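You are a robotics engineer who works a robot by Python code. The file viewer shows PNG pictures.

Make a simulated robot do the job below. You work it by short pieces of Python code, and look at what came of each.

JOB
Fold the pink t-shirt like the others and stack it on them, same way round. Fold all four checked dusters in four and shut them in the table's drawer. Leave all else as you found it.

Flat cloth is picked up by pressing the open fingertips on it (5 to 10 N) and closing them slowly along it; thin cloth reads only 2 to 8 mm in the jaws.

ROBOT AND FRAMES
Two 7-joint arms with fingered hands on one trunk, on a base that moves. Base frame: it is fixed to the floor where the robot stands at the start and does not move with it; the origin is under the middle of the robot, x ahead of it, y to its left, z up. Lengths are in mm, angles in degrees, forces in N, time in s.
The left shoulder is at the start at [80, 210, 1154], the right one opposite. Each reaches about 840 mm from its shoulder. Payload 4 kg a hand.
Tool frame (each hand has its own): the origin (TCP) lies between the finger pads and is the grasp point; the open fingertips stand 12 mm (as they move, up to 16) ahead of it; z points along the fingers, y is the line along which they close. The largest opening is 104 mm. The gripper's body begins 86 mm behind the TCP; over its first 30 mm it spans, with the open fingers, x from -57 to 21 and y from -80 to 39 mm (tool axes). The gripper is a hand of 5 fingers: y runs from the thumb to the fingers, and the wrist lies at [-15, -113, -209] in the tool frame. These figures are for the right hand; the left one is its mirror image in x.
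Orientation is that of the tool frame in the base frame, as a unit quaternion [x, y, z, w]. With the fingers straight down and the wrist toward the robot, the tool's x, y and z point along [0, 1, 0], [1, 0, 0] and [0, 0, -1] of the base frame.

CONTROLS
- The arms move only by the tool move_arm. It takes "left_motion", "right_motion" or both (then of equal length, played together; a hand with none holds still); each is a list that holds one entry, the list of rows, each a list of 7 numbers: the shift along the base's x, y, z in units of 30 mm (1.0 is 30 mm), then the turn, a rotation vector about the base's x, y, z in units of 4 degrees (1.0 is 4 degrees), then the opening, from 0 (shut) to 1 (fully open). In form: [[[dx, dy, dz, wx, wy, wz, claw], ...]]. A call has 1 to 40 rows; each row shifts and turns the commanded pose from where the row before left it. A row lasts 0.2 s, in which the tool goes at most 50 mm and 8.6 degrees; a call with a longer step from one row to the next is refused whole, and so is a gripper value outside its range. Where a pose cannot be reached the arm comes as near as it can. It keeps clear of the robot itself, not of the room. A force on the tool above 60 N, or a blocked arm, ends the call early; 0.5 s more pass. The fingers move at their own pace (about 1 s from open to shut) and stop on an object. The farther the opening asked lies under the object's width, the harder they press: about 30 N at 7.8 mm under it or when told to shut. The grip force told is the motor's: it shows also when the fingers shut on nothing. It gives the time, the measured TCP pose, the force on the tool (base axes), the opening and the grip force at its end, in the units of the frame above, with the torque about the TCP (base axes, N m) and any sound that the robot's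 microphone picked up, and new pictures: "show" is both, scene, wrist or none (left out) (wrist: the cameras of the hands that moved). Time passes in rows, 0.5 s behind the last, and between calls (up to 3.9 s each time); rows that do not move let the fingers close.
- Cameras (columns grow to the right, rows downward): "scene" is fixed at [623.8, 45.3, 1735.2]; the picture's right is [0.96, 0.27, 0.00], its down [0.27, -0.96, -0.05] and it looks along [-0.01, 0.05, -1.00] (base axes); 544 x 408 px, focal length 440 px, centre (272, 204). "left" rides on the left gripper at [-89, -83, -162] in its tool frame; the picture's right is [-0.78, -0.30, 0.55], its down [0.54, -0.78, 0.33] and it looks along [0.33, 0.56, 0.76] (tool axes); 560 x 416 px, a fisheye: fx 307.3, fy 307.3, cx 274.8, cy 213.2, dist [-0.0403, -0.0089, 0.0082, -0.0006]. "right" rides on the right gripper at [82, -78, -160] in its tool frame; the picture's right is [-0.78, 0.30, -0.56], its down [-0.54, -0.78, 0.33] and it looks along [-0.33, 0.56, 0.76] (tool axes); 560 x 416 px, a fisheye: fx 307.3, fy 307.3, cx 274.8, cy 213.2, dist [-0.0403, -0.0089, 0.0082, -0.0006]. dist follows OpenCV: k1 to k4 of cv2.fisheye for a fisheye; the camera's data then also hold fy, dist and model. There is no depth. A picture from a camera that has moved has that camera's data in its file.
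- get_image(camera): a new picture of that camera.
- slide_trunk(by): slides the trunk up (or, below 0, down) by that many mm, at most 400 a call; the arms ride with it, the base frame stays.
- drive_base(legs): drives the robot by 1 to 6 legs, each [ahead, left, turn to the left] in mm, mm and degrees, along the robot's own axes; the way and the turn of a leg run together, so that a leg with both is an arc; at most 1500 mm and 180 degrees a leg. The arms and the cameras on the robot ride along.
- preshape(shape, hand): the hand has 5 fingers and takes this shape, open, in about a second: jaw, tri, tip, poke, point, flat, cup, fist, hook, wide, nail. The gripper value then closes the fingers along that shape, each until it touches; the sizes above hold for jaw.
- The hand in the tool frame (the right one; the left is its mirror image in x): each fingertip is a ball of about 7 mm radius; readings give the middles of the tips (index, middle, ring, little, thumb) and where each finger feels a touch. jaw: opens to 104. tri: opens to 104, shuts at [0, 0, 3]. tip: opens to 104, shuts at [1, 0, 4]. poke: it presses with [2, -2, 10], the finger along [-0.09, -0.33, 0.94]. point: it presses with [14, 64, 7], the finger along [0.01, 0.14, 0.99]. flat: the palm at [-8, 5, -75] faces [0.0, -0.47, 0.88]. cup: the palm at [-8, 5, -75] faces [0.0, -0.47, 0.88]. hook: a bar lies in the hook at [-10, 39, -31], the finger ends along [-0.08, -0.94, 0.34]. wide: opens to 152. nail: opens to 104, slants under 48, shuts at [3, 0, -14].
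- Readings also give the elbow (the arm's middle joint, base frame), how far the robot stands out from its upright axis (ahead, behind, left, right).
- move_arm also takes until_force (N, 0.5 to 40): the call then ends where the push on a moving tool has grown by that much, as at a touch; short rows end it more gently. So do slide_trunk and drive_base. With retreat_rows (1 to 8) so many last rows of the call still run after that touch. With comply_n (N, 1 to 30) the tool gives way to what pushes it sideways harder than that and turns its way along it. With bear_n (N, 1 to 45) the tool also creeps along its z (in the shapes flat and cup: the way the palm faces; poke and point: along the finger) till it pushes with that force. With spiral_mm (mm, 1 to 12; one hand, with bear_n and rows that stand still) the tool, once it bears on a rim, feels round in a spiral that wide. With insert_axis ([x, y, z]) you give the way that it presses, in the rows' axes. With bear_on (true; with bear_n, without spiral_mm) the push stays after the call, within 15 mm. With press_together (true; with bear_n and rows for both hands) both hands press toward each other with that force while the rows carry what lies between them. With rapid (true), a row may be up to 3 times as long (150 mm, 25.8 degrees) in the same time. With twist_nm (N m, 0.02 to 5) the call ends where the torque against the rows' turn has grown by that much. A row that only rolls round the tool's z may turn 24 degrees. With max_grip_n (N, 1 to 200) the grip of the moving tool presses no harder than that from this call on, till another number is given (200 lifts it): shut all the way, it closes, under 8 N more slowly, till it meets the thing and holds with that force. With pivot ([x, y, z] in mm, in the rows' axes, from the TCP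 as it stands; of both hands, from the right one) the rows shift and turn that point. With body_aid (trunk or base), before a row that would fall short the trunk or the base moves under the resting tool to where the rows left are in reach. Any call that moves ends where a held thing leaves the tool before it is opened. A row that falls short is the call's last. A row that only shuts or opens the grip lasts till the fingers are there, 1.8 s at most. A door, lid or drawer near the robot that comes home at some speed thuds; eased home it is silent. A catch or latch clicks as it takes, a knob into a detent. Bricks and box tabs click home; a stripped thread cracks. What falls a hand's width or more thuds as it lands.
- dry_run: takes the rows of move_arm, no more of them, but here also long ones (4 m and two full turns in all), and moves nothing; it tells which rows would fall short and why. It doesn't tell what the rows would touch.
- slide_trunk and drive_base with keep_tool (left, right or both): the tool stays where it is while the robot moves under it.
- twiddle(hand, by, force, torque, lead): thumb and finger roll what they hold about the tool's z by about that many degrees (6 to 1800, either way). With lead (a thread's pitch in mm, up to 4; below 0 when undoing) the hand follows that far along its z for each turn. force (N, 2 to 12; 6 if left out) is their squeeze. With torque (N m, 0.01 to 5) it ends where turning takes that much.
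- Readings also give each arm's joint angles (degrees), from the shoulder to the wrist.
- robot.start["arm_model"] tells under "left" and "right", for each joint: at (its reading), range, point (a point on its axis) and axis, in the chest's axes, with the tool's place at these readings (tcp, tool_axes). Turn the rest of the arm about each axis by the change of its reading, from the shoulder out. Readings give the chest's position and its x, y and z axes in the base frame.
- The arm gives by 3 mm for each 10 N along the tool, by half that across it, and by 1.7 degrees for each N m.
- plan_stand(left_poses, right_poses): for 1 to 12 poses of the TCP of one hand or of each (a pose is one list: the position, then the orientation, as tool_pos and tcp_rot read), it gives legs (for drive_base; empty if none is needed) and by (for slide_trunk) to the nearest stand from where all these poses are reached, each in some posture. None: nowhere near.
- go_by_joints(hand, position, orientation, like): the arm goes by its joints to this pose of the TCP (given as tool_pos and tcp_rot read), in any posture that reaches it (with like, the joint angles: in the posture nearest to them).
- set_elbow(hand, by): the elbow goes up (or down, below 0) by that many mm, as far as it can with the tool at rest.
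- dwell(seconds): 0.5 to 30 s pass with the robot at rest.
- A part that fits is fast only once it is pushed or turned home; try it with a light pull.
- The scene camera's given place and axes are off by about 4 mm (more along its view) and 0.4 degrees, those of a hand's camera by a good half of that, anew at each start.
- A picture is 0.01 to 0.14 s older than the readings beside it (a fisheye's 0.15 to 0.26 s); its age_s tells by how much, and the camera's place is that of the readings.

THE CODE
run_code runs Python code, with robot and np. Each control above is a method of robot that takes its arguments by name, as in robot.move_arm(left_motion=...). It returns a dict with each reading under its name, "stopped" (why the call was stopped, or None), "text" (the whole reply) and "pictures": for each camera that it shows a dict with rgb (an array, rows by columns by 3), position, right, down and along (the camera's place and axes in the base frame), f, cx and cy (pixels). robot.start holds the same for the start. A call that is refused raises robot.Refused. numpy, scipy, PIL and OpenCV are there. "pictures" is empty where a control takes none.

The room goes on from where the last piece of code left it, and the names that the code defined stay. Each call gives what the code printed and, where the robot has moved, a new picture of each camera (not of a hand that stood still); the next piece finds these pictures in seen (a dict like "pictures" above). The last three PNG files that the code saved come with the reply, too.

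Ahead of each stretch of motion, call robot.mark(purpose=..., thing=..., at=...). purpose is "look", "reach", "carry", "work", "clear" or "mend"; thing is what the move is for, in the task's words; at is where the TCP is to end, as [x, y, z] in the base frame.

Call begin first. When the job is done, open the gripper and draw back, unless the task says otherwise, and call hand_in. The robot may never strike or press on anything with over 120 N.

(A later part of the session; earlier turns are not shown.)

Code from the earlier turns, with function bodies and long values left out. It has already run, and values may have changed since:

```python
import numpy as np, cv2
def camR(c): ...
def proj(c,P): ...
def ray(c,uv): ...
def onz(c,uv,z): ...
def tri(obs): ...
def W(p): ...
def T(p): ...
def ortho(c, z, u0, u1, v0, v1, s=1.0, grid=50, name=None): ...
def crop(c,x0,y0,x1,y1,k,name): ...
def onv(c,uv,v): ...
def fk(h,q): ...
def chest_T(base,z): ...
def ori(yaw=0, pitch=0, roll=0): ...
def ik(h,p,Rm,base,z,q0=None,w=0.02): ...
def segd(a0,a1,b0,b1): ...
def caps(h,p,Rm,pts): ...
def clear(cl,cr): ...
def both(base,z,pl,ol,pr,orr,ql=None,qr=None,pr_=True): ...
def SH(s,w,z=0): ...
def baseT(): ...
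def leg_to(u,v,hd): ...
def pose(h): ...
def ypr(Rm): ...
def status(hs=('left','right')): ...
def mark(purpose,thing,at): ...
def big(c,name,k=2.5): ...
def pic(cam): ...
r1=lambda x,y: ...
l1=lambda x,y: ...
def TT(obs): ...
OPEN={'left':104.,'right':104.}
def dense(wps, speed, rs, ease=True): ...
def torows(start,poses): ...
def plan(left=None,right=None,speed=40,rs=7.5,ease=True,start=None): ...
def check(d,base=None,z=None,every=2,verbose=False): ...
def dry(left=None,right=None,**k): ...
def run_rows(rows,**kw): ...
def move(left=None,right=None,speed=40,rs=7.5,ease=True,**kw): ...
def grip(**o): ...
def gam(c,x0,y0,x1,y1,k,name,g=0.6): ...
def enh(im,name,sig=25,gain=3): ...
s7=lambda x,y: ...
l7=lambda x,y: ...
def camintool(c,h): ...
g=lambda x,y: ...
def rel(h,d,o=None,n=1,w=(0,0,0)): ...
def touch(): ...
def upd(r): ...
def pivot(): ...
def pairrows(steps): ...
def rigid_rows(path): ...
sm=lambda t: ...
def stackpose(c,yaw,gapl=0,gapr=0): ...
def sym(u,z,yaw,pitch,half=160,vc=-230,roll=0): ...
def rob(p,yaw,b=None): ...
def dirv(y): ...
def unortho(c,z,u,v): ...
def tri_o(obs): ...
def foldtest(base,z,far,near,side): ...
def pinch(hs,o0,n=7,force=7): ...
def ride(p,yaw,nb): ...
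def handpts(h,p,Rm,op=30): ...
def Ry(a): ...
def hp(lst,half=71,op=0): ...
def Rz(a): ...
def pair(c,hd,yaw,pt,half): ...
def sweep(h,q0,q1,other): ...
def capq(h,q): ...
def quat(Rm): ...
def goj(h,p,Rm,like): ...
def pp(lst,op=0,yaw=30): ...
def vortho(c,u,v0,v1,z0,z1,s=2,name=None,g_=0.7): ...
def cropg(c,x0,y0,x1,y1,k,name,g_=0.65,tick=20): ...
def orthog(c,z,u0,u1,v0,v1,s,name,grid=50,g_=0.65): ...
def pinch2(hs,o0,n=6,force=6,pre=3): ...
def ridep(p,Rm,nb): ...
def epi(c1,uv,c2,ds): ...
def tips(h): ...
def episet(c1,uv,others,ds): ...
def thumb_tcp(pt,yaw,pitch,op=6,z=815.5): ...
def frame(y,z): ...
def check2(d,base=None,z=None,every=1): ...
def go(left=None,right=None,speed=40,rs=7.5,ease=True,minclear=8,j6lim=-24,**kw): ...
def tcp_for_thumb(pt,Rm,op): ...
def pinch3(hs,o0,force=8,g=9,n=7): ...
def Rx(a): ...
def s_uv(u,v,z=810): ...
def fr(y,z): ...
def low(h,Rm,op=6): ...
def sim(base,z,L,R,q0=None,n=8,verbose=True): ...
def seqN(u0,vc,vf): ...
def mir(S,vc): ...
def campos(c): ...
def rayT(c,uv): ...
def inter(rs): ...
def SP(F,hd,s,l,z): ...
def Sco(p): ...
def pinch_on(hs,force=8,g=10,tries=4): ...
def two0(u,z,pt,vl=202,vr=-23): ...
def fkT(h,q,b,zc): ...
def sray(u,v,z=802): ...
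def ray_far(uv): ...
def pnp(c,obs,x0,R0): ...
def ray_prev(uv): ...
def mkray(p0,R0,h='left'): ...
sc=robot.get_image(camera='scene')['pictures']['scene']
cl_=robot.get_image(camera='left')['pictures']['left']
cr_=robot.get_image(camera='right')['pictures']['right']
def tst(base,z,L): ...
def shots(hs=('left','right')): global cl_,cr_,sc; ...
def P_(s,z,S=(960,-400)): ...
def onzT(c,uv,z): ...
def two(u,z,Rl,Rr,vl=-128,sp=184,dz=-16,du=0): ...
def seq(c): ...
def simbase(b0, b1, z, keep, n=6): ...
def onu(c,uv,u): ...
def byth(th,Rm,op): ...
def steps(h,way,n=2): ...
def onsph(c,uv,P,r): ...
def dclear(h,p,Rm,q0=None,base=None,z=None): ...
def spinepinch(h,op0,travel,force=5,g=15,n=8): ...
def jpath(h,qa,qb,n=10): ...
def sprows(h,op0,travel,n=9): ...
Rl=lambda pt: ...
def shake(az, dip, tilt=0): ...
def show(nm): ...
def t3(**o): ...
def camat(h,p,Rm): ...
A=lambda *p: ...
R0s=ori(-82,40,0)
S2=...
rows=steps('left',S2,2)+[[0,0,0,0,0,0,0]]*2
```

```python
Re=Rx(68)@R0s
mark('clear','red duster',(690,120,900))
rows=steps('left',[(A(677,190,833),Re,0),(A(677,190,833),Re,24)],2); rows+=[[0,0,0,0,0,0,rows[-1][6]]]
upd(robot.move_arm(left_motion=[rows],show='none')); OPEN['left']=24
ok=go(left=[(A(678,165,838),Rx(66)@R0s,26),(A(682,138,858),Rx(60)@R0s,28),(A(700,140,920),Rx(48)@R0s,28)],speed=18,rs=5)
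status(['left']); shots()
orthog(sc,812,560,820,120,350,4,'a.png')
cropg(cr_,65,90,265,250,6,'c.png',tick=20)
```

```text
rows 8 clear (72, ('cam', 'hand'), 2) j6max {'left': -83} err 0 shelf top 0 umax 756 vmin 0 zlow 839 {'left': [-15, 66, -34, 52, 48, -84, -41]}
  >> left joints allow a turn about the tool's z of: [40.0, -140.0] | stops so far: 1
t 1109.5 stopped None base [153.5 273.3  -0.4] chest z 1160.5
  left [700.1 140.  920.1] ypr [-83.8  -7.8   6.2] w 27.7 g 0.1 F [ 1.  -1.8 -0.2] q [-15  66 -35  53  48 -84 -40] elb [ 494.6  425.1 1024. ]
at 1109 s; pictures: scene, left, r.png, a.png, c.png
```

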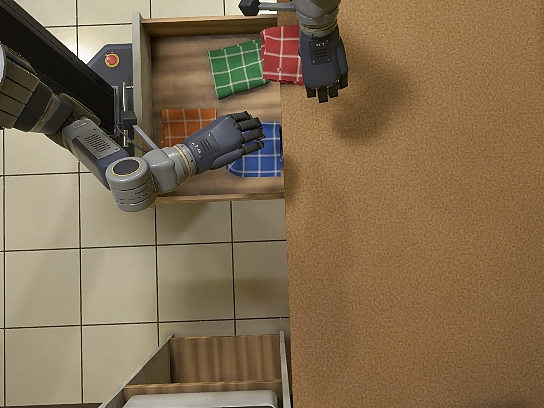

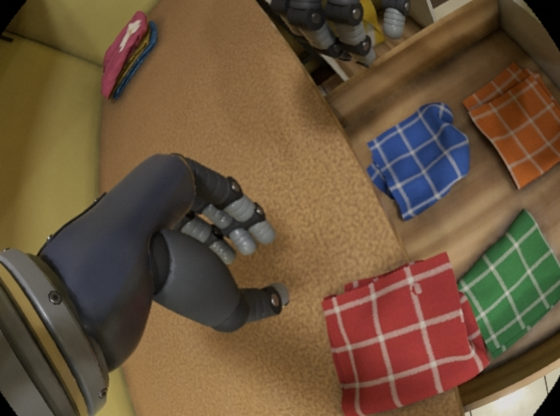

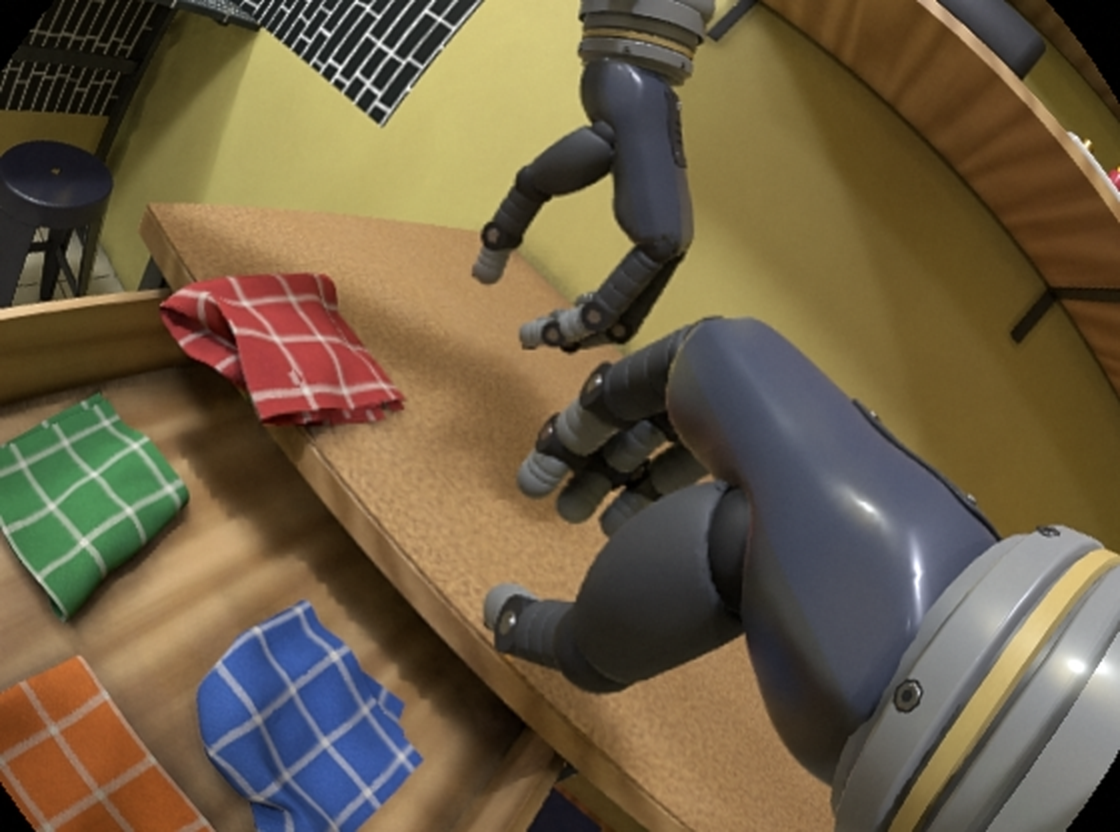

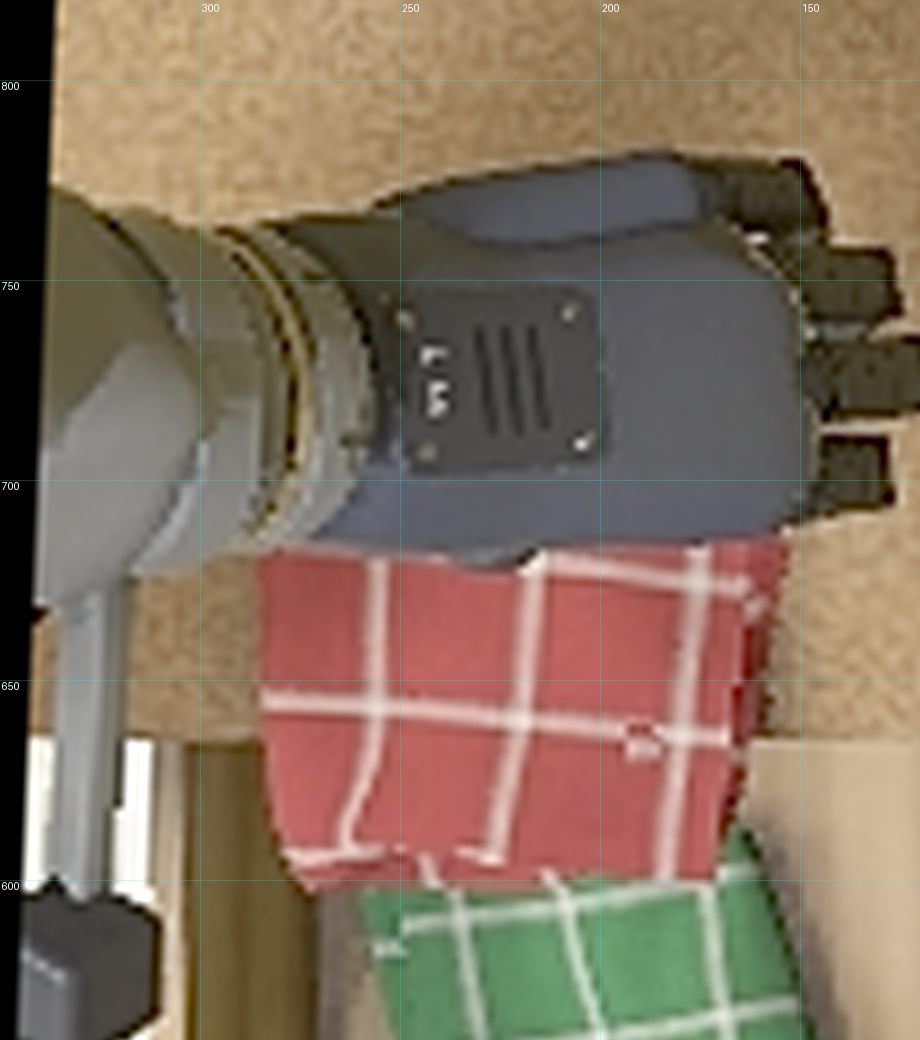

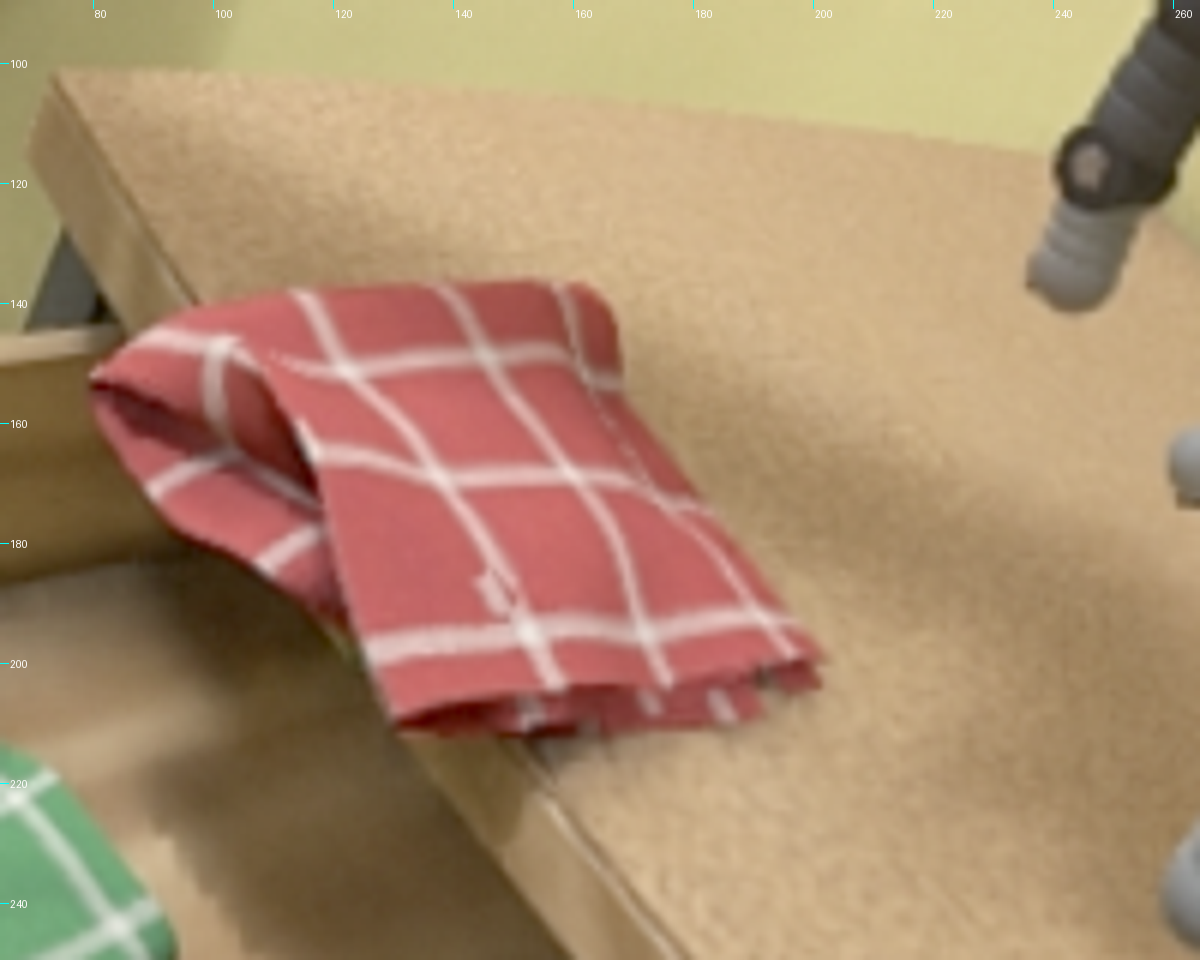

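```python
cropg(cl_,310,235,510,416,5,'a.png',tick=20)
cropg(sc,250,15,310,95,12,'b.png',tick=10)
print('bottom t3',t3(r=(90,172),l=(481,333)),'top t6',t3(r=(116,164),l=(463,309)),'top t5',t3(r=(100,146),l=(474,352)),'top t7',t3(r=(126,198),l=(450,265)))
print('s t6',t3(r=(137,169),l=(423,324)),'s t5',t3(r=(122,151),l=(434,366)))
Bx=baseT()
pl=(A(690,500,1000),ori(-30,20,0))
Rr=[(A(600,200,850),ori(5,36,0)),(A(630,235,815),ori(0,38,0)),(A(660,235,880),ori(0,34,0)),(A(680,235,960),ori(5,30,0)),(A(520,265,940),ori(50,35,0)),(A(392,298,860),ori(88,37,0)),(A(392,298,803),ori(90,37,0)),(A(392,240,768),ori(90,33,0)),(A(392,186,712),ori(90,27,0)),(A(392,150,740),ori(90,27,0))]
o=sim(Bx,1160,[pl]*len(Rr),Rr)
q=o['right']
for p,Rm in Rr[::-1][:5]:
    r_=dclear('right',p,Rm,q0=np.array(q)); q=r_[1]; print(p,r_)
```

```text
bottom t3 (array([598.9, 256.2, 792.7]), [2.1, 2.1]) top t6 (array([603.9, 224.5, 830.5]), [0.1, 0.1]) top t5 (array([607.1, 263.6, 823.1]), [0.1, 0.1]) top t7 (array([601.1, 188.2, 816.5]), [0.2, 0.2])
s t6 (array([640.5, 222.6, 819.7]), [0.3, 0.3]) s t5 (array([645.2, 262.5, 813.7]), [1.2, 1.2])
0 clr 199 ('up', 'cam') err [0, 0] top 0 um 733 [[26, 37, -5, 105, 43, -94, -27], [58, -46, -52, 117, 19, -22, -58]]
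1 clr 167 ('up', 'cam') err [0, 0] top 0 um 733 [[26, 37, -5, 105, 43, -94, -27], [64, -46, -60, 102, 19, -5, -59]]
2 clr 82 ('up', 'up') err [0, 0] top 0 um 733 [[26, 37, -5, 105, 43, -94, -27], [81, -63, -68, 108, 4, -20, -66]]
3 clr 57 ('up', 'up') err [0, 0] top 0 um 733 [[26, 37, -5, 105, 43, -94, -27], [91, -66, -87, 113, -25, -41, -46]]
4 clr 83 ('up', 'up') err [0, 0] top 0 um 733 [[26, 37, -5, 105, 43, -94, -27], [75, -38, -64, 133, 34, -88, -69]]
5 clr 172 ('up', 'fing') err [0, 0] top 0 um 733 [[26, 37, -5, 105, 43, -94, -27], [62, -34, -44, 120, 51, -113, -92]]
6 clr 173 ('up', 'fing') err [0, 0] top 0 um 733 [[26, 37, -5, 105, 43, -94, -27], [60, -32, -40, 109, 51, -110, -103]]
7 clr 191 ('up', 'hand') err [0, 0] top 0 um 733 [[26, 37, -5, 105, 43, -94, -27], [60, -26, -32, 105, 51, -115, -108]]
8 clr 251 ('up', 'hand') err [0, 0] top 0 um 733 [[26, 37, -5, 105, 43, -94, -27], [58, -20, -24, 97, 47, -114, -117]]
9 clr 275 ('up', 'up') err [0, 0] top 0 um 733 [[26, 37, -5, 105, 43, -94, -27], [26, -14, 4, 100, 60, -115, -108]]
[392. 150. 740.] ({'front': (37, 'hand'), 'Lwall': (157, 'fing'), 'Rwall': (64, 'wrist'), 'table': (182, 'wrist')}, [25, -14, 4, 100, 60, -115, -108], 0)
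[392. 186. 712.] ({'front': (26, 'cam'), 'Lwall': (121, 'fing'), 'Rwall': (52, 'fore'), 'table': (181, 'wrist')}, [23, -17, -1, 97, 59, -105, -110], 0)
[392. 240. 768.] ({'front': (41, 'fing'), 'Lwall': (68, 'fing'), 'Rwall': (104, 'fore'), 'table': (185, 'wrist')}, [22, -20, -9, 105, 65, -102, -99], 0)
[392. 298. 803.] ({'front': (49, 'fing'), 'Lwall': (31, 'fing'), 'Rwall': (152, 'fore'), 'table': (191, 'wrist')}, [21, -22, -18, 109, 67, -93, -92], 0)
[392. 298. 860.] ({'front': (87, 'fing'), 'Lwall': (82, 'fing'), 'Rwall': (181, 'fore'), 'table': (212, 'hand')}, [21, -22, -20, 120, 67, -94, -81], 0)
at 1109 s; pictures: a.png, b.png
```

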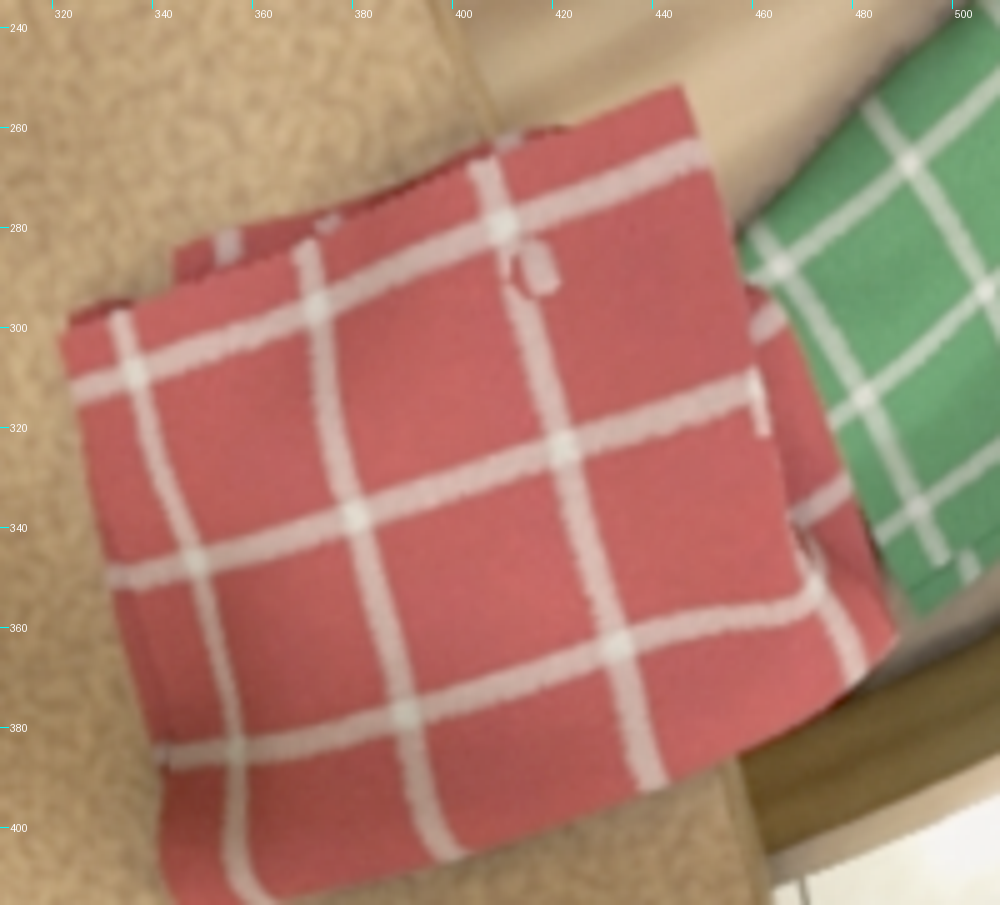

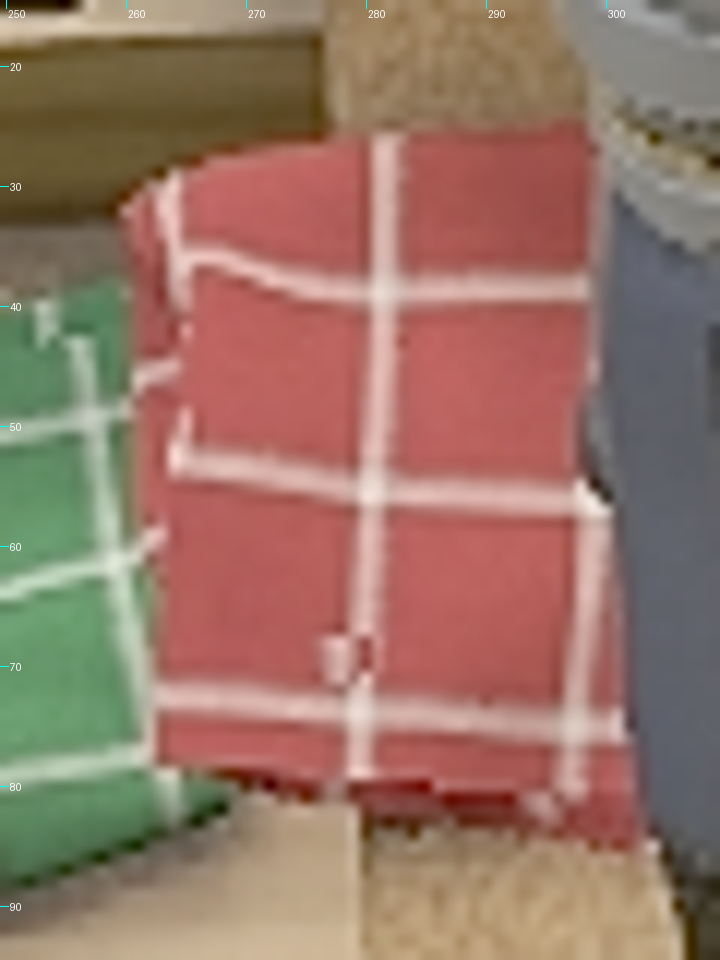

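```python
for Bx,cz in (((100,265,0),1160),((100,265,0),1125),((70,250,0),1125)):
    print(Bx,cz)
    pl=(A(640,500,1000),ori(-30,20,0))
    Rr=[(A(600,235,830),ori(0,38,0)),(A(630,235,815),ori(0,38,0)),(A(680,235,960),ori(5,30,0)),(A(520,265,940),ori(50,35,0)),(A(392,298,860),ori(88,37,0)),(A(392,298,803),ori(90,37,0)),(A(392,240,768),ori(90,33,0)),(A(392,186,712),ori(90,27,0)),(A(392,150,740),ori(90,27,0))]
    o=sim(Bx,cz,[pl]*len(Rr),Rr,q0={'left':np.array([26,37,-5,105,43,-94,-27.]),'right':np.array([-20,-2,-10,105,-47,-41,48.])})
    q=o['right']
    for p,Rm in Rr[::-1][:3]:
        r_=dclear('right',p,Rm,q0=np.array(q),base=Bx,z=cz); q=r_[1]; print(p,r_)
```

```text
(100, 265, 0) 1160
0 clr 171 ('up', 'cam') err [0, 0] top 0 um 683 [[26, 38, -5, 103, 44, -94, -28], [-24, -2, -15, 100, -59, -45, 61]]
1 clr 173 ('up', 'cam') err [0, 0] top 0 um 683 [[26, 38, -5, 103, 44, -94, -28], [-23, 2, -13, 94, -59, -41, 62]]
2 clr 153 ('cam', 'cam') err [0, 0] top 0 um 709 [[26, 38, -5, 103, 44, -94, -28], [-18, 26, -11, 102, -20, -66, 22]]
3 clr 163 ('cam', 'cam') err [0, 0] top 0 um 689 [[26, 38, -5, 103, 44, -94, -28], [-3, 1, -7, 124, 43, -65, -36]]
4 clr 177 ('up', 'fing') err [0, 0] top 0 um 683 [[26, 38, -5, 103, 44, -94, -28], [-2, -8, -4, 112, 72, -86, -74]]
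5 clr 179 ('up', 'fing') err [0, 0] top 0 um 683 [[26, 38, -5, 103, 44, -94, -28], [-2, -9, -4, 102, 73, -85, -86]]
6 clr 196 ('up', 'hand') err [0, 0] top 0 um 683 [[26, 38, -5, 103, 44, -94, -28], [2, -10, 4, 98, 70, -94, -93]]
7 clr 255 ('up', 'hand') err [0, 0] top 0 um 683 [[26, 38, -5, 103, 44, -94, -28], [4, -8, 10, 90, 63, -99, -103]]
8 clr 296 ('up', 'up') err [0, 0] top 0 um 683 [[26, 38, -5, 103, 44, -94, -28], [7, -6, 15, 94, 63, -109, -102]]
[392. 150. 740.] ({'front': (37, 'hand'), 'Lwall': (157, 'fing'), 'Rwall': (64, 'wrist'), 'table': (182, 'wrist')}, [7, -6, 15, 94, 63, -109, -102], 0)
[392. 186. 712.] ({'front': (26, 'cam'), 'Lwall': (121, 'fing'), 'Rwall': (52, 'fore'), 'table': (181, 'wrist')}, [4, -8, 10, 90, 63, -99, -103], 0)
[392. 240. 768.] ({'front': (41, 'fing'), 'Lwall': (68, 'fing'), 'Rwall': (104, 'fore'), 'table': (185, 'wrist')}, [1, -10, 4, 98, 70, -94, -93], 0)
(100, 265, 0) 1125
0 clr 171 ('up', 'cam') err [0, 0] top 0 um 683 [[26, 44, -5, 103, 44, -98, -24], [-24, 0, -15, 106, -53, -49, 53]]
1 clr 172 ('up', 'cam') err [0, 0] top 0 um 683 [[26, 44, -5, 103, 44, -98, -24], [-23, 4, -13, 99, -52, -45, 54]]
2 clr 153 ('cam', 'cam') err [0, 0] top 0 um 709 [[26, 44, -5, 103, 44, -98, -24], [-18, 31, -10, 104, -19, -72, 20]]
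3 clr 163 ('cam', 'cam') err [0, 0] top 0 um 689 [[26, 44, -5, 103, 44, -98, -24], [-3, 7, -7, 126, 40, -71, -29]]
4 clr 179 ('up', 'fing') err [0, 0] top 0 um 683 [[26, 44, -5, 103, 44, -98, -24], [-2, -5, -5, 117, 72, -89, -67]]
5 clr 180 ('up', 'fing') err [0, 0] top 0 um 683 [[26, 44, -5, 103, 44, -98, -24], [-2, -8, -4, 108, 73, -87, -79]]
6 clr 198 ('up', 'hand') err [0, 0] top 0 um 683 [[26, 44, -5, 103, 44, -98, -24], [3, -9, 3, 104, 71, -97, -86]]
7 clr 256 ('up', 'hand') err [0, 0] top 0 um 683 [[26, 44, -5, 103, 44, -98, -24], [5, -8, 9, 97, 64, -102, -97]]
8 clr 296 ('up', 'up') err [0, 0] top 0 um 683 [[26, 44, -5, 103, 44, -98, -24], [9, -5, 14, 100, 65, -112, -95]]
[392. 150. 740.] ({'front': (37, 'hand'), 'Lwall': (157, 'fing'), 'Rwall': (63, 'fore'), 'table': (182, 'wrist')}, [9, -5, 14, 100, 65, -112, -95], 0)
[392. 186. 712.] ({'front': (22, 'fore'), 'Lwall': (121, 'fing'), 'Rwall': (52, 'fore'), 'table': (181, 'wrist')}, [6, -8, 9, 97, 64, -102, -97], 0)
[392. 240. 768.] ({'front': (41, 'fing'), 'Lwall': (68, 'fing'), 'Rwall': (97, 'fore'), 'table': (185, 'wrist')}, [3, -9, 3, 104, 71, -97, -86], 0)
(70, 250, 0) 1125
0 clr 170 ('up', 'cam') err [0, 0] top 0 um 683 [[26, 47, -5, 95, 44, -95, -27], [-25, 6, -14, 99, -52, -49, 53]]
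1 clr 172 ('up', 'cam') err [0, 0] top 0 um 683 [[26, 47, -5, 95, 44, -95, -27], [-24, 10, -12, 92, -51, -45, 55]]
2 clr 153 ('cam', 'cam') err [0, 0] top 0 um 709 [[26, 47, -5, 95, 44, -95, -27], [-19, 36, -10, 96, -19, -69, 21]]
3 clr 163 ('cam', 'cam') err [0, 0] top 0 um 689 [[26, 47, -5, 95, 44, -95, -27], [-4, 13, -9, 120, 39, -69, -27]]
4 clr 176 ('up', 'fing') err [0, 0] top 0 um 683 [[26, 47, -5, 95, 44, -95, -27], [-1, 1, -9, 111, 71, -86, -65]]
5 clr 178 ('up', 'fing') err [0, 0] top 0 um 683 [[26, 47, -5, 95, 44, -95, -27], [-1, -2, -8, 102, 72, -85, -77]]
6 clr 195 ('up', 'hand') err [0, 0] top 0 um 683 [[26, 47, -5, 95, 44, -95, -27], [4, -3, -2, 100, 70, -94, -84]]
7 clr 254 ('up', 'hand') err [0, 0] top 0 um 683 [[26, 47, -5, 95, 44, -95, -27], [8, -3, 2, 93, 64, -100, -95]]
8 clr 296 ('up', 'up') err [0, 0] top 0 um 683 [[26, 47, -5, 95, 44, -95, -27], [12, -1, 6, 96, 64, -109, -93]]
[392. 150. 740.] ({'front': (37, 'hand'), 'Lwall': (157, 'fing'), 'Rwall': (60, 'fore'), 'table': (182, 'wrist')}, [12, -1, 6, 96, 64, -109, -93], 0)
[392. 186. 712.] ({'front': (20, 'fore'), 'Lwall': (121, 'fing'), 'Rwall': (52, 'fore'), 'table': (181, 'wrist')}, [9, -3, 2, 93, 64, -100, -95], 0)
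[392. 240. 768.] ({'front': (41, 'fing'), 'Lwall': (68, 'fing'), 'Rwall': (91, 'fore'), 'table': (185, 'wrist')}, [5, -3, -3, 100, 70, -94, -84], 0)
at 1109 s; pictures: none, as the robot has not moved
```

```python
for Bx,cz in (((100,265,0),1160),((40,265,0),1160),((40,265,0),1113)):
  for pt in (25,40):
    print(Bx,cz,pt)
    pl=(A(640,500,1000),ori(-30,20,0))
    Rh=ori(0,pt,0)
    Rr=[(A(392,150,740),ori(90,27,0)),(A(370,120,850),ori(60,25,0)),(A(270,135,840),ori(15,pt,0)),(A(281,140,712)-45*Rh[:,2],Rh),(A(281,140,712),Rh),(A(440,140,712),Rh),(A(609,140,712),Rh)]
    o=sim(Bx,cz,[pl]*len(Rr),Rr,q0={'left':np.array([26,37,-5,105,43,-94,-27.]),'right':np.array([7,-6,15,94,63,-109,-102.])})
```

```text
(100, 265, 0) 1160 25
0 clr 296 ('up', 'up') err [0, 0] top 0 um 683 [[26, 38, -5, 103, 44, -94, -28], [7, -6, 15, 94, 63, -109, -102]]
1 clr 291 ('up', 'up') err [0, 0] top 0 um 683 [[26, 38, -5, 103, 44, -94, -28], [18, -23, 19, 128, 71, -101, -78]]
2 clr 42 ('up', 'up') err [0, 1] top 0 um 683 [[26, 38, -5, 103, 44, -94, -28], [95, -66, 29, 133, 74, -115, -129]]
3 clr 43 ('up', 'up') err [0, 0] top 0 um 683 [[26, 38, -5, 103, 44, -94, -28], [102, -63, 29, 114, 72, -105, -141]]
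4 clr 60 ('up', 'up') err [0, 0] top 0 um 683 [[26, 38, -5, 103, 44, -94, -28], [103, -60, 23, 107, 68, -99, -144]]
5 clr 55 ('up', 'up') err [0, 7] top 0 um 683 [[26, 38, -5, 103, 44, -94, -28], [85, -64, -17, 107, 64, -52, -125]]
6 clr 54 ('up', 'up') err [0, 0] top 0 um 683 [[26, 38, -5, 103, 44, -94, -28], [107, -58, -48, 90, 38, -37, -111]]
(100, 265, 0) 1160 40
0 clr 296 ('up', 'up') err [0, 0] top 0 um 683 [[26, 38, -5, 103, 44, -94, -28], [7, -6, 15, 94, 63, -109, -102]]
1 clr 291 ('up', 'up') err [0, 0] top 0 um 683 [[26, 38, -5, 103, 44, -94, -28], [18, -23, 19, 128, 71, -101, -78]]
2 clr 64 ('up', 'up') err [0, 0] top 0 um 683 [[26, 38, -5, 103, 44, -94, -28], [76, -66, 30, 121, 94, -108, -126]]
3 clr 62 ('up', 'up') err [0, 0] top 0 um 683 [[26, 38, -5, 103, 44, -94, -28], [81, -61, 29, 98, 93, -103, -141]]
4 clr 73 ('up', 'up') err [0, 0] top 0 um 683 [[26, 38, -5, 103, 44, -94, -28], [83, -57, 23, 93, 89, -98, -144]]
5 clr 62 ('up', 'up') err [0, 0] top 0 um 683 [[26, 38, -5, 103, 44, -94, -28], [98, -60, -6, 96, 75, -78, -142]]
6 clr 63 ('up', 'up') err [0, 0] top 0 um 683 [[26, 38, -5, 103, 44, -94, -28], [107, -54, -40, 83, 68, -49, -137]]
(40, 265, 0) 1160 25
0 clr 296 ('up', 'up') err [0, 0] top 0 um 683 [[23, 45, -6, 90, 42, -87, -30], [6, 5, 14, 84, 61, -108, -100]]
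1 clr 295 ('up', 'up') err [0, 0] top 0 um 683 [[23, 45, -6, 90, 42, -87, -30], [12, -11, 18, 121, 66, -98, -71]]
2 clr 56 ('up', 'up') err [0, 13] top 0 um 683 [[23, 45, -6, 90, 42, -87, -30], [107, -66, 11, 136, 57, -114, -128]]
3 clr 58 ('up', 'up') err [0, 15] top 0 um 683 [[23, 45, -6, 90, 42, -87, -30], [107, -66, 16, 116, 65, -98, -140]]
4 clr 58 ('up', 'up') err [0, 9] top 0 um 683 [[23, 45, -6, 90, 42, -87, -30], [107, -65, 11, 109, 63, -89, -142]]
5 clr 56 ('up', 'up') err [0, 7] top 0 um 683 [[23, 45, -6, 90, 42, -87, -30], [94, -62, -28, 103, 54, -47, -121]]
6 clr 59 ('up', 'up') err [0, 0] top 0 um 683 [[23, 45, -6, 90, 42, -87, -30], [107, -41, -73, 80, 21, -23, -72]]
(40, 265, 0) 1160 40
0 clr 296 ('up', 'up') err [0, 0] top 0 um 683 [[23, 45, -6, 90, 42, -87, -30], [6, 5, 14, 84, 61, -108, -100]]
1 clr 295 ('up', 'up') err [0, 0] top 0 um 683 [[23, 45, -6, 90, 42, -87, -30], [12, -11, 18, 121, 66, -98, -71]]
2 clr 54 ('up', 'up') err [0, 0] top 0 um 683 [[23, 45, -6, 90, 42, -87, -30], [82, -66, 15, 125, 84, -101, -123]]
3 clr 50 ('up', 'up') err [0, 0] top 0 um 683 [[23, 45, -6, 90, 42, -87, -30], [87, -63, 18, 102, 87, -96, -141]]
4 clr 60 ('up', 'up') err [0, 0] top 0 um 683 [[23, 45, -6, 90, 42, -87, -30], [89, -58, 12, 96, 84, -91, -143]]
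5 clr 65 ('up', 'up') err [0, 0] top 0 um 683 [[23, 45, -6, 90, 42, -87, -30], [104, -60, -17, 94, 69, -71, -142]]
6 clr 72 ('up', 'up') err [0, 0] top 0 um 683 [[23, 45, -6, 90, 42, -87, -30], [107, -42, -60, 74, 76, -32, -131]]
(40, 265, 0) 1113 25
0 clr 296 ('up', 'up') err [0, 0] top 0 um 683 [[23, 52, -6, 89, 43, -92, -26], [6, 6, 14, 92, 64, -112, -92]]
1 clr 295 ('up', 'up') err [0, 0] top 0 um 683 [[23, 52, -6, 89, 43, -92, -26], [12, -5, 20, 126, 68, -105, -61]]
2 clr 50 ('up', 'up') err [0, 24] top 0 um 683 [[23, 52, -6, 89, 43, -92, -26], [101, -66, 12, 145, 64, -115, -116]]
3 clr 54 ('up', 'up') err [0, 33] top 0 um 683 [[23, 52, -6, 89, 43, -92, -26], [107, -66, 19, 124, 68, -106, -133]]
4 clr 61 ('up', 'up') err [0, 31] top 0 um 683 [[23, 52, -6, 89, 43, -92, -26], [107, -66, 12, 117, 64, -96, -137]]
5 clr 59 ('up', 'up') err [0, 34] top 0 um 683 [[23, 52, -6, 89, 43, -92, -26], [75, -58, -35, 113, 44, -35, -96]]
6 clr 88 ('up', 'up') err [0, 0] top 0 um 683 [[23, 52, -6, 89, 43, -92, -26], [107, -48, -72, 88, 12, -29, -69]]
(40, 265, 0) 1113 40
0 clr 296 ('up', 'up') err [0, 0] top 0 um 683 [[23, 52, -6, 89, 43, -92, -26], [6, 6, 14, 92, 64, -112, -92]]
1 clr 295 ('up', 'up') err [0, 0] top 0 um 683 [[23, 52, -6, 89, 43, -92, -26], [12, -5, 20, 126, 68, -105, -61]]
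2 clr 46 ('up', 'up') err [0, 5] top 0 um 683 [[23, 52, -6, 89, 43, -92, -26], [94, -66, 18, 134, 82, -115, -119]]
3 clr 46 ('up', 'up') err [0, 5] top 0 um 683 [[23, 52, -6, 89, 43, -92, -26], [102, -64, 24, 112, 80, -111, -138]]
4 clr 61 ('up', 'up') err [0, 0] top 0 um 683 [[23, 52, -6, 89, 43, -92, -26], [104, -62, 16, 107, 75, -105, -142]]
5 clr 50 ('up', 'up') err [0, 0] top 0 um 683 [[23, 52, -6, 89, 43, -92, -26], [94, -64, -21, 104, 71, -63, -134]]
6 clr 56 ('up', 'up') err [0, 0] top 0 um 683 [[23, 52, -6, 89, 43, -92, -26], [107, -50, -58, 84, 61, -35, -122]]
at 1109 s; pictures: none, as the robot has not moved
```

```python
for Bx,cz in (((-50,300,0),1160),((-90,300,0),1160),((-70,330,0),1140)):
    print(Bx,cz)
    pl=(A(Bx[0]+520,Bx[1]+260,980),ori(-20,20,0))
    Rh=ori(0,27,0)
    Rr=[(A(600,235,830),ori(0,38,0)),(A(630,235,815),ori(0,38,0)),(A(660,235,950),ori(5,30,0)),(A(520,265,940),ori(50,35,0)),(A(392,298,860),ori(88,37,0)),(A(392,298,803),ori(90,37,0)),(A(392,186,712),ori(90,27,0)),(A(392,150,740),ori(90,27,0)),(A(370,120,850),ori(60,25,0)),(A(285,135,840),ori(15,25,0)),(A(281,140,712)-45*Rh[:,2],Rh),(A(281,140,712),Rh),(A(440,140,712),Rh),(A(609,140,712),ori(0,35,0))]
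    o=sim(Bx,cz,[pl]*len(Rr),Rr,q0={'left':np.array([26,37,-5,105,43,-94,-27.]),'right':np.array([-20,10,-10,105,-47,-41,48.])})
```

```text
(-50, 300, 0) 1160
0 clr 210 ('fing', 'cam') err [0, 0] top 0 um 628 [[28, 30, -4, 111, 37, -92, -25], [-15, 20, -8, 77, -43, -31, 47]]
1 clr 210 ('fing', 'cam') err [0, 0] top 0 um 658 [[28, 30, -4, 111, 37, -92, -25], [-15, 25, -7, 67, -47, -26, 52]]
2 clr 204 ('fing', 'cam') err [0, 0] top 0 um 689 [[28, 30, -4, 111, 37, -92, -25], [-7, 43, -12, 74, -9, -51, 18]]
3 clr 217 ('hand', 'cam') err [0, 0] top 0 um 672 [[28, 30, -4, 111, 37, -92, -25], [13, 27, -18, 93, 56, -62, -42]]
4 clr 240 ('fing', 'hand') err [0, 0] top 0 um 546 [[28, 30, -4, 111, 37, -92, -25], [16, 21, -20, 83, 80, -88, -76]]
5 clr 241 ('fing', 'hand') err [0, 0] top 0 um 510 [[28, 30, -4, 111, 37, -92, -25], [16, 20, -20, 73, 81, -87, -87]]
6 clr 271 ('fing', 'hand') err [0, 0] top 0 um 510 [[28, 30, -4, 111, 37, -92, -25], [27, 23, -20, 59, 70, -95, -103]]
7 clr 296 ('up', 'up') err [0, 0] top 0 um 510 [[28, 30, -4, 111, 37, -92, -25], [31, 24, -19, 62, 70, -101, -101]]
8 clr 296 ('up', 'up') err [0, 0] top 0 um 510 [[28, 30, -4, 111, 37, -92, -25], [39, 9, -12, 103, 65, -98, -69]]
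9 clr 232 ('up', 'up') err [0, 0] top 0 um 510 [[28, 30, -4, 111, 37, -92, -25], [45, -46, -13, 134, 46, -56, -70]]
10 clr 220 ('up', 'up') err [0, 0] top 0 um 510 [[28, 30, -4, 111, 37, -92, -25], [42, -57, -12, 117, 77, -26, -102]]
11 clr 222 ('up', 'up') err [0, 0] top 0 um 510 [[28, 30, -4, 111, 37, -92, -25], [43, -50, -15, 108, 80, -24, -106]]
12 clr 186 ('up', 'up') err [0, 0] top 0 um 510 [[28, 30, -4, 111, 37, -92, -25], [83, -35, -52, 93, 39, -27, -77]]
13 clr 190 ('up', 'up') err [0, 73] top 0 um 637 [[28, 30, -4, 111, 37, -92, -25], [107, -23, -90, 73, 59, -8, -86]]
(-90, 300, 0) 1160
0 clr 208 ('fing', 'cam') err [0, 0] top 0 um 628 [[28, 30, -4, 111, 37, -92, -25], [-14, 27, -8, 67, -43, -28, 48]]
1 clr 208 ('fing', 'cam') err [0, 0] top 0 um 658 [[28, 30, -4, 111, 37, -92, -25], [-14, 32, -6, 56, -49, -23, 55]]
2 clr 209 ('fing', 'cam') err [0, 0] top 0 um 689 [[28, 30, -4, 111, 37, -92, -25], [-6, 49, -14, 62, -7, -46, 19]]
3 clr 222 ('hand', 'cam') err [0, 0] top 0 um 672 [[28, 30, -4, 111, 37, -92, -25], [14, 34, -21, 83, 60, -59, -44]]
4 clr 234 ('fing', 'hand') err [0, 0] top 0 um 546 [[28, 30, -4, 111, 37, -92, -25], [16, 29, -23, 73, 84, -85, -78]]
5 clr 235 ('fing', 'hand') err [0, 0] top 0 um 470 [[28, 30, -4, 111, 37, -92, -25], [15, 29, -23, 62, 85, -84, -90]]
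6 clr 266 ('fing', 'hand') err [0, 0] top 0 um 470 [[28, 30, -4, 111, 37, -92, -25], [25, 32, -25, 47, 76, -90, -105]]
7 clr 296 ('up', 'up') err [0, 0] top 0 um 470 [[28, 30, -4, 111, 37, -92, -25], [30, 33, -24, 50, 76, -96, -103]]
8 clr 296 ('up', 'up') err [0, 0] top 0 um 470 [[28, 30, -4, 111, 37, -92, -25], [40, 16, -18, 96, 66, -92, -68]]
9 clr 257 ('up', 'up') err [0, 0] top 0 um 470 [[28, 30, -4, 111, 37, -92, -25], [44, -35, -20, 131, 36, -55, -57]]
10 clr 245 ('up', 'up') err [0, 0] top 0 um 470 [[28, 30, -4, 111, 37, -92, -25], [35, -48, -18, 116, 53, -18, -74]]
11 clr 257 ('up', 'up') err [0, 0] top 0 um 470 [[28, 30, -4, 111, 37, -92, -25], [32, -40, -18, 106, 58, -13, -76]]
12 clr 225 ('up', 'up') err [0, 0] top 0 um 470 [[28, 30, -4, 111, 37, -92, -25], [88, -26, -66, 87, 25, -22, -56]]
13 clr 227 ('up', 'up') err [0, 113] top 0 um 637 [[28, 30, -4, 111, 37, -92, -25], [107, -25, -90, 73, 64, -6, -93]]
(-70, 330, 0) 1140
0 clr 237 ('fing', 'cam') err [0, 0] top 0 um 628 [[28, 34, -4, 111, 37, -95, -22], [-9, 22, -9, 77, -32, -30, 36]]
1 clr 237 ('fing', 'cam') err [0, 0] top 0 um 658 [[28, 34, -4, 111, 37, -95, -22], [-9, 27, -8, 68, -35, -26, 40]]
2 clr 236 ('fing', 'cam') err [0, 0] top 0 um 689 [[28, 34, -4, 111, 37, -95, -22], [-3, 47, -13, 71, -3, -51, 13]]
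3 clr 249 ('hand', 'cam') err [0, 0] top 0 um 672 [[28, 34, -4, 111, 37, -95, -22], [16, 33, -17, 89, 60, -66, -43]]
4 clr 265 ('fing', 'hand') err [0, 0] top 0 um 546 [[28, 34, -4, 111, 37, -95, -22], [19, 26, -19, 80, 82, -92, -75]]
5 clr 266 ('fing', 'hand') err [0, 0] top 0 um 490 [[28, 34, -4, 111, 37, -95, -22], [19, 25, -20, 70, 82, -91, -86]]
6 clr 296 ('fing', 'hand') err [0, 0] top 0 um 490 [[28, 34, -4, 111, 37, -95, -22], [30, 28, -21, 55, 72, -98, -102]]
7 clr 296 ('up', 'up') err [0, 0] top 0 um 490 [[28, 34, -4, 111, 37, -95, -22], [33, 31, -20, 57, 72, -104, -101]]
8 clr 296 ('up', 'up') err [0, 0] top 0 um 490 [[28, 34, -4, 111, 37, -95, -22], [42, 17, -12, 99, 67, -100, -67]]
9 clr 253 ('up', 'up') err [0, 0] top 0 um 490 [[28, 34, -4, 111, 37, -95, -22], [47, -34, -12, 135, 44, -65, -60]]
10 clr 220 ('up', 'up') err [0, 0] top 0 um 490 [[28, 34, -4, 111, 37, -95, -22], [45, -52, -11, 121, 63, -32, -86]]
11 clr 222 ('up', 'up') err [0, 0] top 0 um 490 [[28, 34, -4, 111, 37, -95, -22], [45, -45, -14, 112, 66, -29, -90]]
12 clr 229 ('up', 'up') err [0, 0] top 0 um 490 [[28, 34, -4, 111, 37, -95, -22], [84, -26, -58, 95, 29, -29, -59]]
13 clr 240 ('up', 'up') err [0, 97] top 0 um 637 [[28, 34, -4, 111, 37, -95, -22], [107, -21, -90, 77, 48, -9, -73]]
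at 1109 s; pictures: none, as the robot has not moved
```

```python
for Bx,cz in (((-70,235,0),1160),((-70,235,0),1125),((-40,225,0),1125)):
    print(Bx,cz)
    pl=(A(Bx[0]+520,Bx[1]+280,980),ori(-20,20,0))
    Rh=ori(0,24,0)
    Rr=[(A(600,235,830),ori(0,38,0)),(A(630,235,815),ori(0,38,0)),(A(660,235,950),ori(5,30,0)),(A(520,265,940),ori(50,35,0)),(A(392,298,860),ori(88,37,0)),(A(392,298,803),ori(90,37,0)),(A(392,186,712),ori(90,27,0)),(A(392,150,740),ori(90,27,0))]
    o=sim(Bx,cz,[pl]*len(Rr),Rr,q0={'left':np.array([26,37,-5,105,43,-94,-27.]),'right':np.array([-20,10,-10,105,-47,-41,48.])})
    Rr=[(A(285,165,830),Rh),(A(281,165,712)-45*Rh[:,2],Rh),(A(281,165,712),Rh),(A(390,165,712),Rh),(A(500,165,712),Rh),(A(609,165,712),Rh)]
    o=sim(Bx,cz,[pl]*len(Rr),Rr,q0={'left':np.array([26,37,-5,105,43,-94,-27.]),'right':np.array([-20,-30,0,130,-20,-50,30.])})
```

```text
(-70, 235, 0) 1160
0 clr 165 ('fing', 'cam') err [0, 0] top 0 um 628 [[30, 31, -3, 109, 39, -92, -27], [-22, 28, -9, 65, -53, -35, 61]]
1 clr 166 ('fing', 'cam') err [0, 0] top 0 um 658 [[30, 31, -3, 109, 39, -92, -27], [-21, 34, -9, 55, -58, -31, 68]]
2 clr 162 ('fing', 'cam') err [0, 0] top 0 um 689 [[30, 31, -3, 109, 39, -92, -27], [-16, 49, -10, 62, -18, -48, 27]]
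3 clr 174 ('hand', 'cam') err [0, 0] top 0 um 672 [[30, 31, -3, 109, 39, -92, -27], [4, 32, -20, 86, 50, -54, -36]]
4 clr 193 ('fing', 'hand') err [0, 0] top 0 um 546 [[30, 31, -3, 109, 39, -92, -27], [7, 26, -22, 77, 80, -77, -74]]
5 clr 195 ('fing', 'hand') err [0, 0] top 0 um 490 [[30, 31, -3, 109, 39, -92, -27], [6, 25, -22, 67, 83, -77, -86]]
6 clr 228 ('fing', 'hand') err [0, 0] top 0 um 490 [[30, 31, -3, 109, 39, -92, -27], [18, 25, -22, 57, 73, -85, -99]]
7 clr 296 ('up', 'up') err [0, 0] top 0 um 490 [[30, 31, -3, 109, 39, -92, -27], [23, 25, -21, 61, 72, -92, -96]]
0 clr 168 ('up', 'cam') err [0, 0] top 0 um 490 [[30, 31, -3, 109, 39, -92, -27], [-25, -25, -21, 125, -53, -58, 52]]
1 clr 169 ('up', 'cam') err [0, 0] top 0 um 490 [[30, 31, -3, 109, 39, -92, -27], [-26, -31, -20, 113, -66, -47, 70]]
2 clr 181 ('up', 'cam') err [0, 0] top 0 um 490 [[30, 31, -3, 109, 39, -92, -27], [-25, -27, -17, 104, -68, -42, 76]]
3 clr 191 ('up', 'cam') err [0, 0] top 0 um 490 [[30, 31, -3, 109, 39, -92, -27], [-23, -10, -9, 94, -50, -37, 58]]
4 clr 222 ('up', 'cam') err [0, 0] top 0 um 530 [[30, 31, -3, 109, 39, -92, -27], [-19, 9, -5, 76, -38, -33, 46]]
5 clr 262 ('fing', 'cam') err [0, 0] top 0 um 639 [[30, 31, -3, 109, 39, -92, -27], [-15, 30, -3, 50, -37, -25, 45]]
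(-70, 235, 0) 1125
0 clr 165 ('fing', 'cam') err [0, 0] top 0 um 628 [[30, 38, -3, 109, 40, -97, -23], [-22, 30, -9, 70, -47, -39, 53]]
1 clr 166 ('fing', 'cam') err [0, 0] top 0 um 658 [[30, 38, -3, 109, 40, -97, -23], [-21, 34, -8, 60, -50, -34, 58]]
2 clr 162 ('fing', 'cam') err [0, 0] top 0 um 689 [[30, 38, -3, 109, 40, -97, -23], [-17, 52, -9, 64, -16, -53, 24]]
3 clr 174 ('hand', 'cam') err [0, 0] top 0 um 672 [[30, 38, -3, 109, 40, -97, -23], [0, 35, -14, 89, 47, -60, -32]]
4 clr 193 ('fing', 'hand') err [0, 0] top 0 um 546 [[30, 38, -3, 109, 40, -97, -23], [3, 27, -16, 81, 78, -81, -69]]
5 clr 195 ('fing', 'hand') err [0, 0] top 0 um 490 [[30, 38, -3, 109, 40, -97, -23], [3, 26, -16, 72, 79, -80, -80]]
6 clr 228 ('fing', 'hand') err [0, 0] top 0 um 490 [[30, 38, -3, 109, 40, -97, -23], [15, 24, -16, 64, 70, -89, -93]]
7 clr 296 ('up', 'up') err [0, 0] top 0 um 490 [[30, 38, -3, 109, 40, -97, -23], [19, 25, -15, 67, 70, -96, -91]]
0 clr 168 ('up', 'cam') err [0, 0] top 0 um 490 [[30, 38, -3, 109, 40, -97, -23], [-27, -21, -21, 130, -50, -65, 46]]
1 clr 169 ('up', 'cam') err [0, 0] top 0 um 490 [[30, 38, -3, 109, 40, -97, -23], [-29, -31, -20, 119, -62, -53, 64]]
2 clr 185 ('up', 'cam') err [0, 0] top 0 um 490 [[30, 38, -3, 109, 40, -97, -23], [-28, -28, -16, 111, -63, -47, 69]]
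3 clr 197 ('up', 'cam') err [0, 0] top 0 um 490 [[30, 38, -3, 109, 40, -97, -23], [-25, -10, -7, 100, -44, -42, 51]]
4 clr 221 ('up', 'cam') err [0, 0] top 0 um 530 [[30, 38, -3, 109, 40, -97, -23], [-20, 9, -2, 83, -33, -38, 39]]
5 clr 262 ('fing', 'cam') err [0, 0] top 0 um 639 [[30, 38, -3, 109, 40, -97, -23], [-16, 30, -1, 57, -30, -30, 36]]
(-40, 225, 0) 1125
0 clr 160 ('fing', 'cam') err [0, 0] top 0 um 628 [[30, 38, -3, 109, 40, -97, -23], [-24, 26, -10, 76, -48, -43, 54]]
1 clr 160 ('fing', 'cam') err [0, 0] top 0 um 658 [[30, 38, -3, 109, 40, -97, -23], [-23, 30, -9, 67, -51, -38, 58]]
2 clr 149 ('fing', 'cam') err [0, 0] top 0 um 689 [[30, 38, -3, 109, 40, -97, -23], [-19, 48, -9, 71, -18, -57, 25]]
3 clr 162 ('hand', 'cam') err [0, 0] top 0 um 672 [[30, 38, -3, 109, 40, -97, -23], [-2, 31, -14, 95, 43, -61, -29]]
4 clr 189 ('fing', 'hand') err [0, 0] top 0 um 546 [[30, 38, -3, 109, 40, -97, -23], [2, 22, -16, 88, 75, -80, -66]]
5 clr 192 ('fing', 'hand') err [0, 0] top 0 um 520 [[30, 38, -3, 109, 40, -97, -23], [2, 20, -16, 79, 77, -79, -78]]
6 clr 225 ('fing', 'hand') err [0, 0] top 0 um 520 [[30, 38, -3, 109, 40, -97, -23], [14, 18, -14, 71, 68, -90, -91]]
7 clr 296 ('up', 'up') err [0, 0] top 0 um 520 [[30, 38, -3, 109, 40, -97, -23], [18, 19, -12, 75, 68, -98, -89]]
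0 clr 153 ('up', 'cam') err [0, 0] top 0 um 520 [[30, 38, -3, 109, 40, -97, -23], [-29, -25, -28, 131, -59, -68, 52]]
1 clr 154 ('up', 'cam') err [0, 0] top 0 um 520 [[30, 38, -3, 109, 40, -97, -23], [-31, -33, -25, 120, -69, -57, 71]]
2 clr 175 ('up', 'cam') err [0, 0] top 0 um 520 [[30, 38, -3, 109, 40, -97, -23], [-31, -30, -21, 111, -69, -52, 75]]
3 clr 186 ('up', 'cam') err [0, 0] top 0 um 520 [[30, 38, -3, 109, 40, -97, -23], [-27, -13, -10, 103, -49, -45, 57]]
4 clr 202 ('up', 'cam') err [0, 0] top 0 um 530 [[30, 38, -3, 109, 40, -97, -23], [-23, 5, -4, 87, -37, -40, 44]]
5 clr 251 ('up', 'cam') err [0, 0] top 0 um 639 [[30, 38, -3, 109, 40, -97, -23], [-18, 24, -2, 64, -32, -34, 38]]
at 1109 s; pictures: none, as the robot has not moved
```

```python
NB=(-55,228,0)
pl0=ridep(*pose('left'),NB); pr0=ridep(*pose('right'),NB); print(pl0[0],pr0[0])
Rk=ori(0,38,0)
pre=byth(A(572,235,790),Rk,76)
Lw=[(A(490,220,960),ori(-65,5,3)),(A(480,380,985),ori(-40,15,0)),(A(465,505,985),ori(-20,20,0))]
Rw=[(A(410,30,912),ori(22,30,0)),(A(510,140,880),ori(10,35,0)),pre[:2]]
print(pre[0]); sim(NB,1160,[pl0]+Lw,[pr0]+Rw)
mark('mend','red duster',pre[0])
upd(robot.drive_base(legs=[leg_to(*NB)]))
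status()
```

```text
[908.  180.  920.1] [766.9  79.8 914.9]
[606.  235.  820.4]
0 clr 103 ('hand', 'hand') err [268, 0] top 1095 um 963 [[-12, 85, -34, 2, 62, -50, -82], [4, 71, 2, 16, 50, -38, -60]]
1 clr 106 ('hand', 'hand') err [214, 0] top 0 um 912 [[13, 57, -41, 82, 56, -83, -24], [14, -1, 6, 123, 42, -68, -38]]
2 clr 157 ('hand', 'hand') err [0, 0] top 0 um 546 [[35, 44, -33, 102, 52, -86, -17], [-5, 7, -10, 104, -7, -39, 8]]
3 clr 160 ('fing', 'cam') err [0, 0] top 0 um 634 [[49, 35, -27, 109, 47, -86, -18], [-24, 27, -8, 65, -56, -35, 64]]
t 1111.7 stopped None base [-53.3 224.8   0.5] chest z 1160.5
  left [497.   98.9 919.9] ypr [-83.4  -7.9   5.9] w 27.7 g 0.0 F [ 1.3 -1.4 -0.3] q [-15  66 -35  53  48 -84 -40] elb [ 288.6  382.1 1024. ]
  right [358.3  -3.8 914.9] ypr [28.8 28.1 -0. ] w 30.9 g 0.1 F [-0.8  2.  -1.1] q [ 31  -2   8 126  58 -87 -50] elb [  4.6  37.4 862. ]
at 1112 s; pictures: scene, right, left
```

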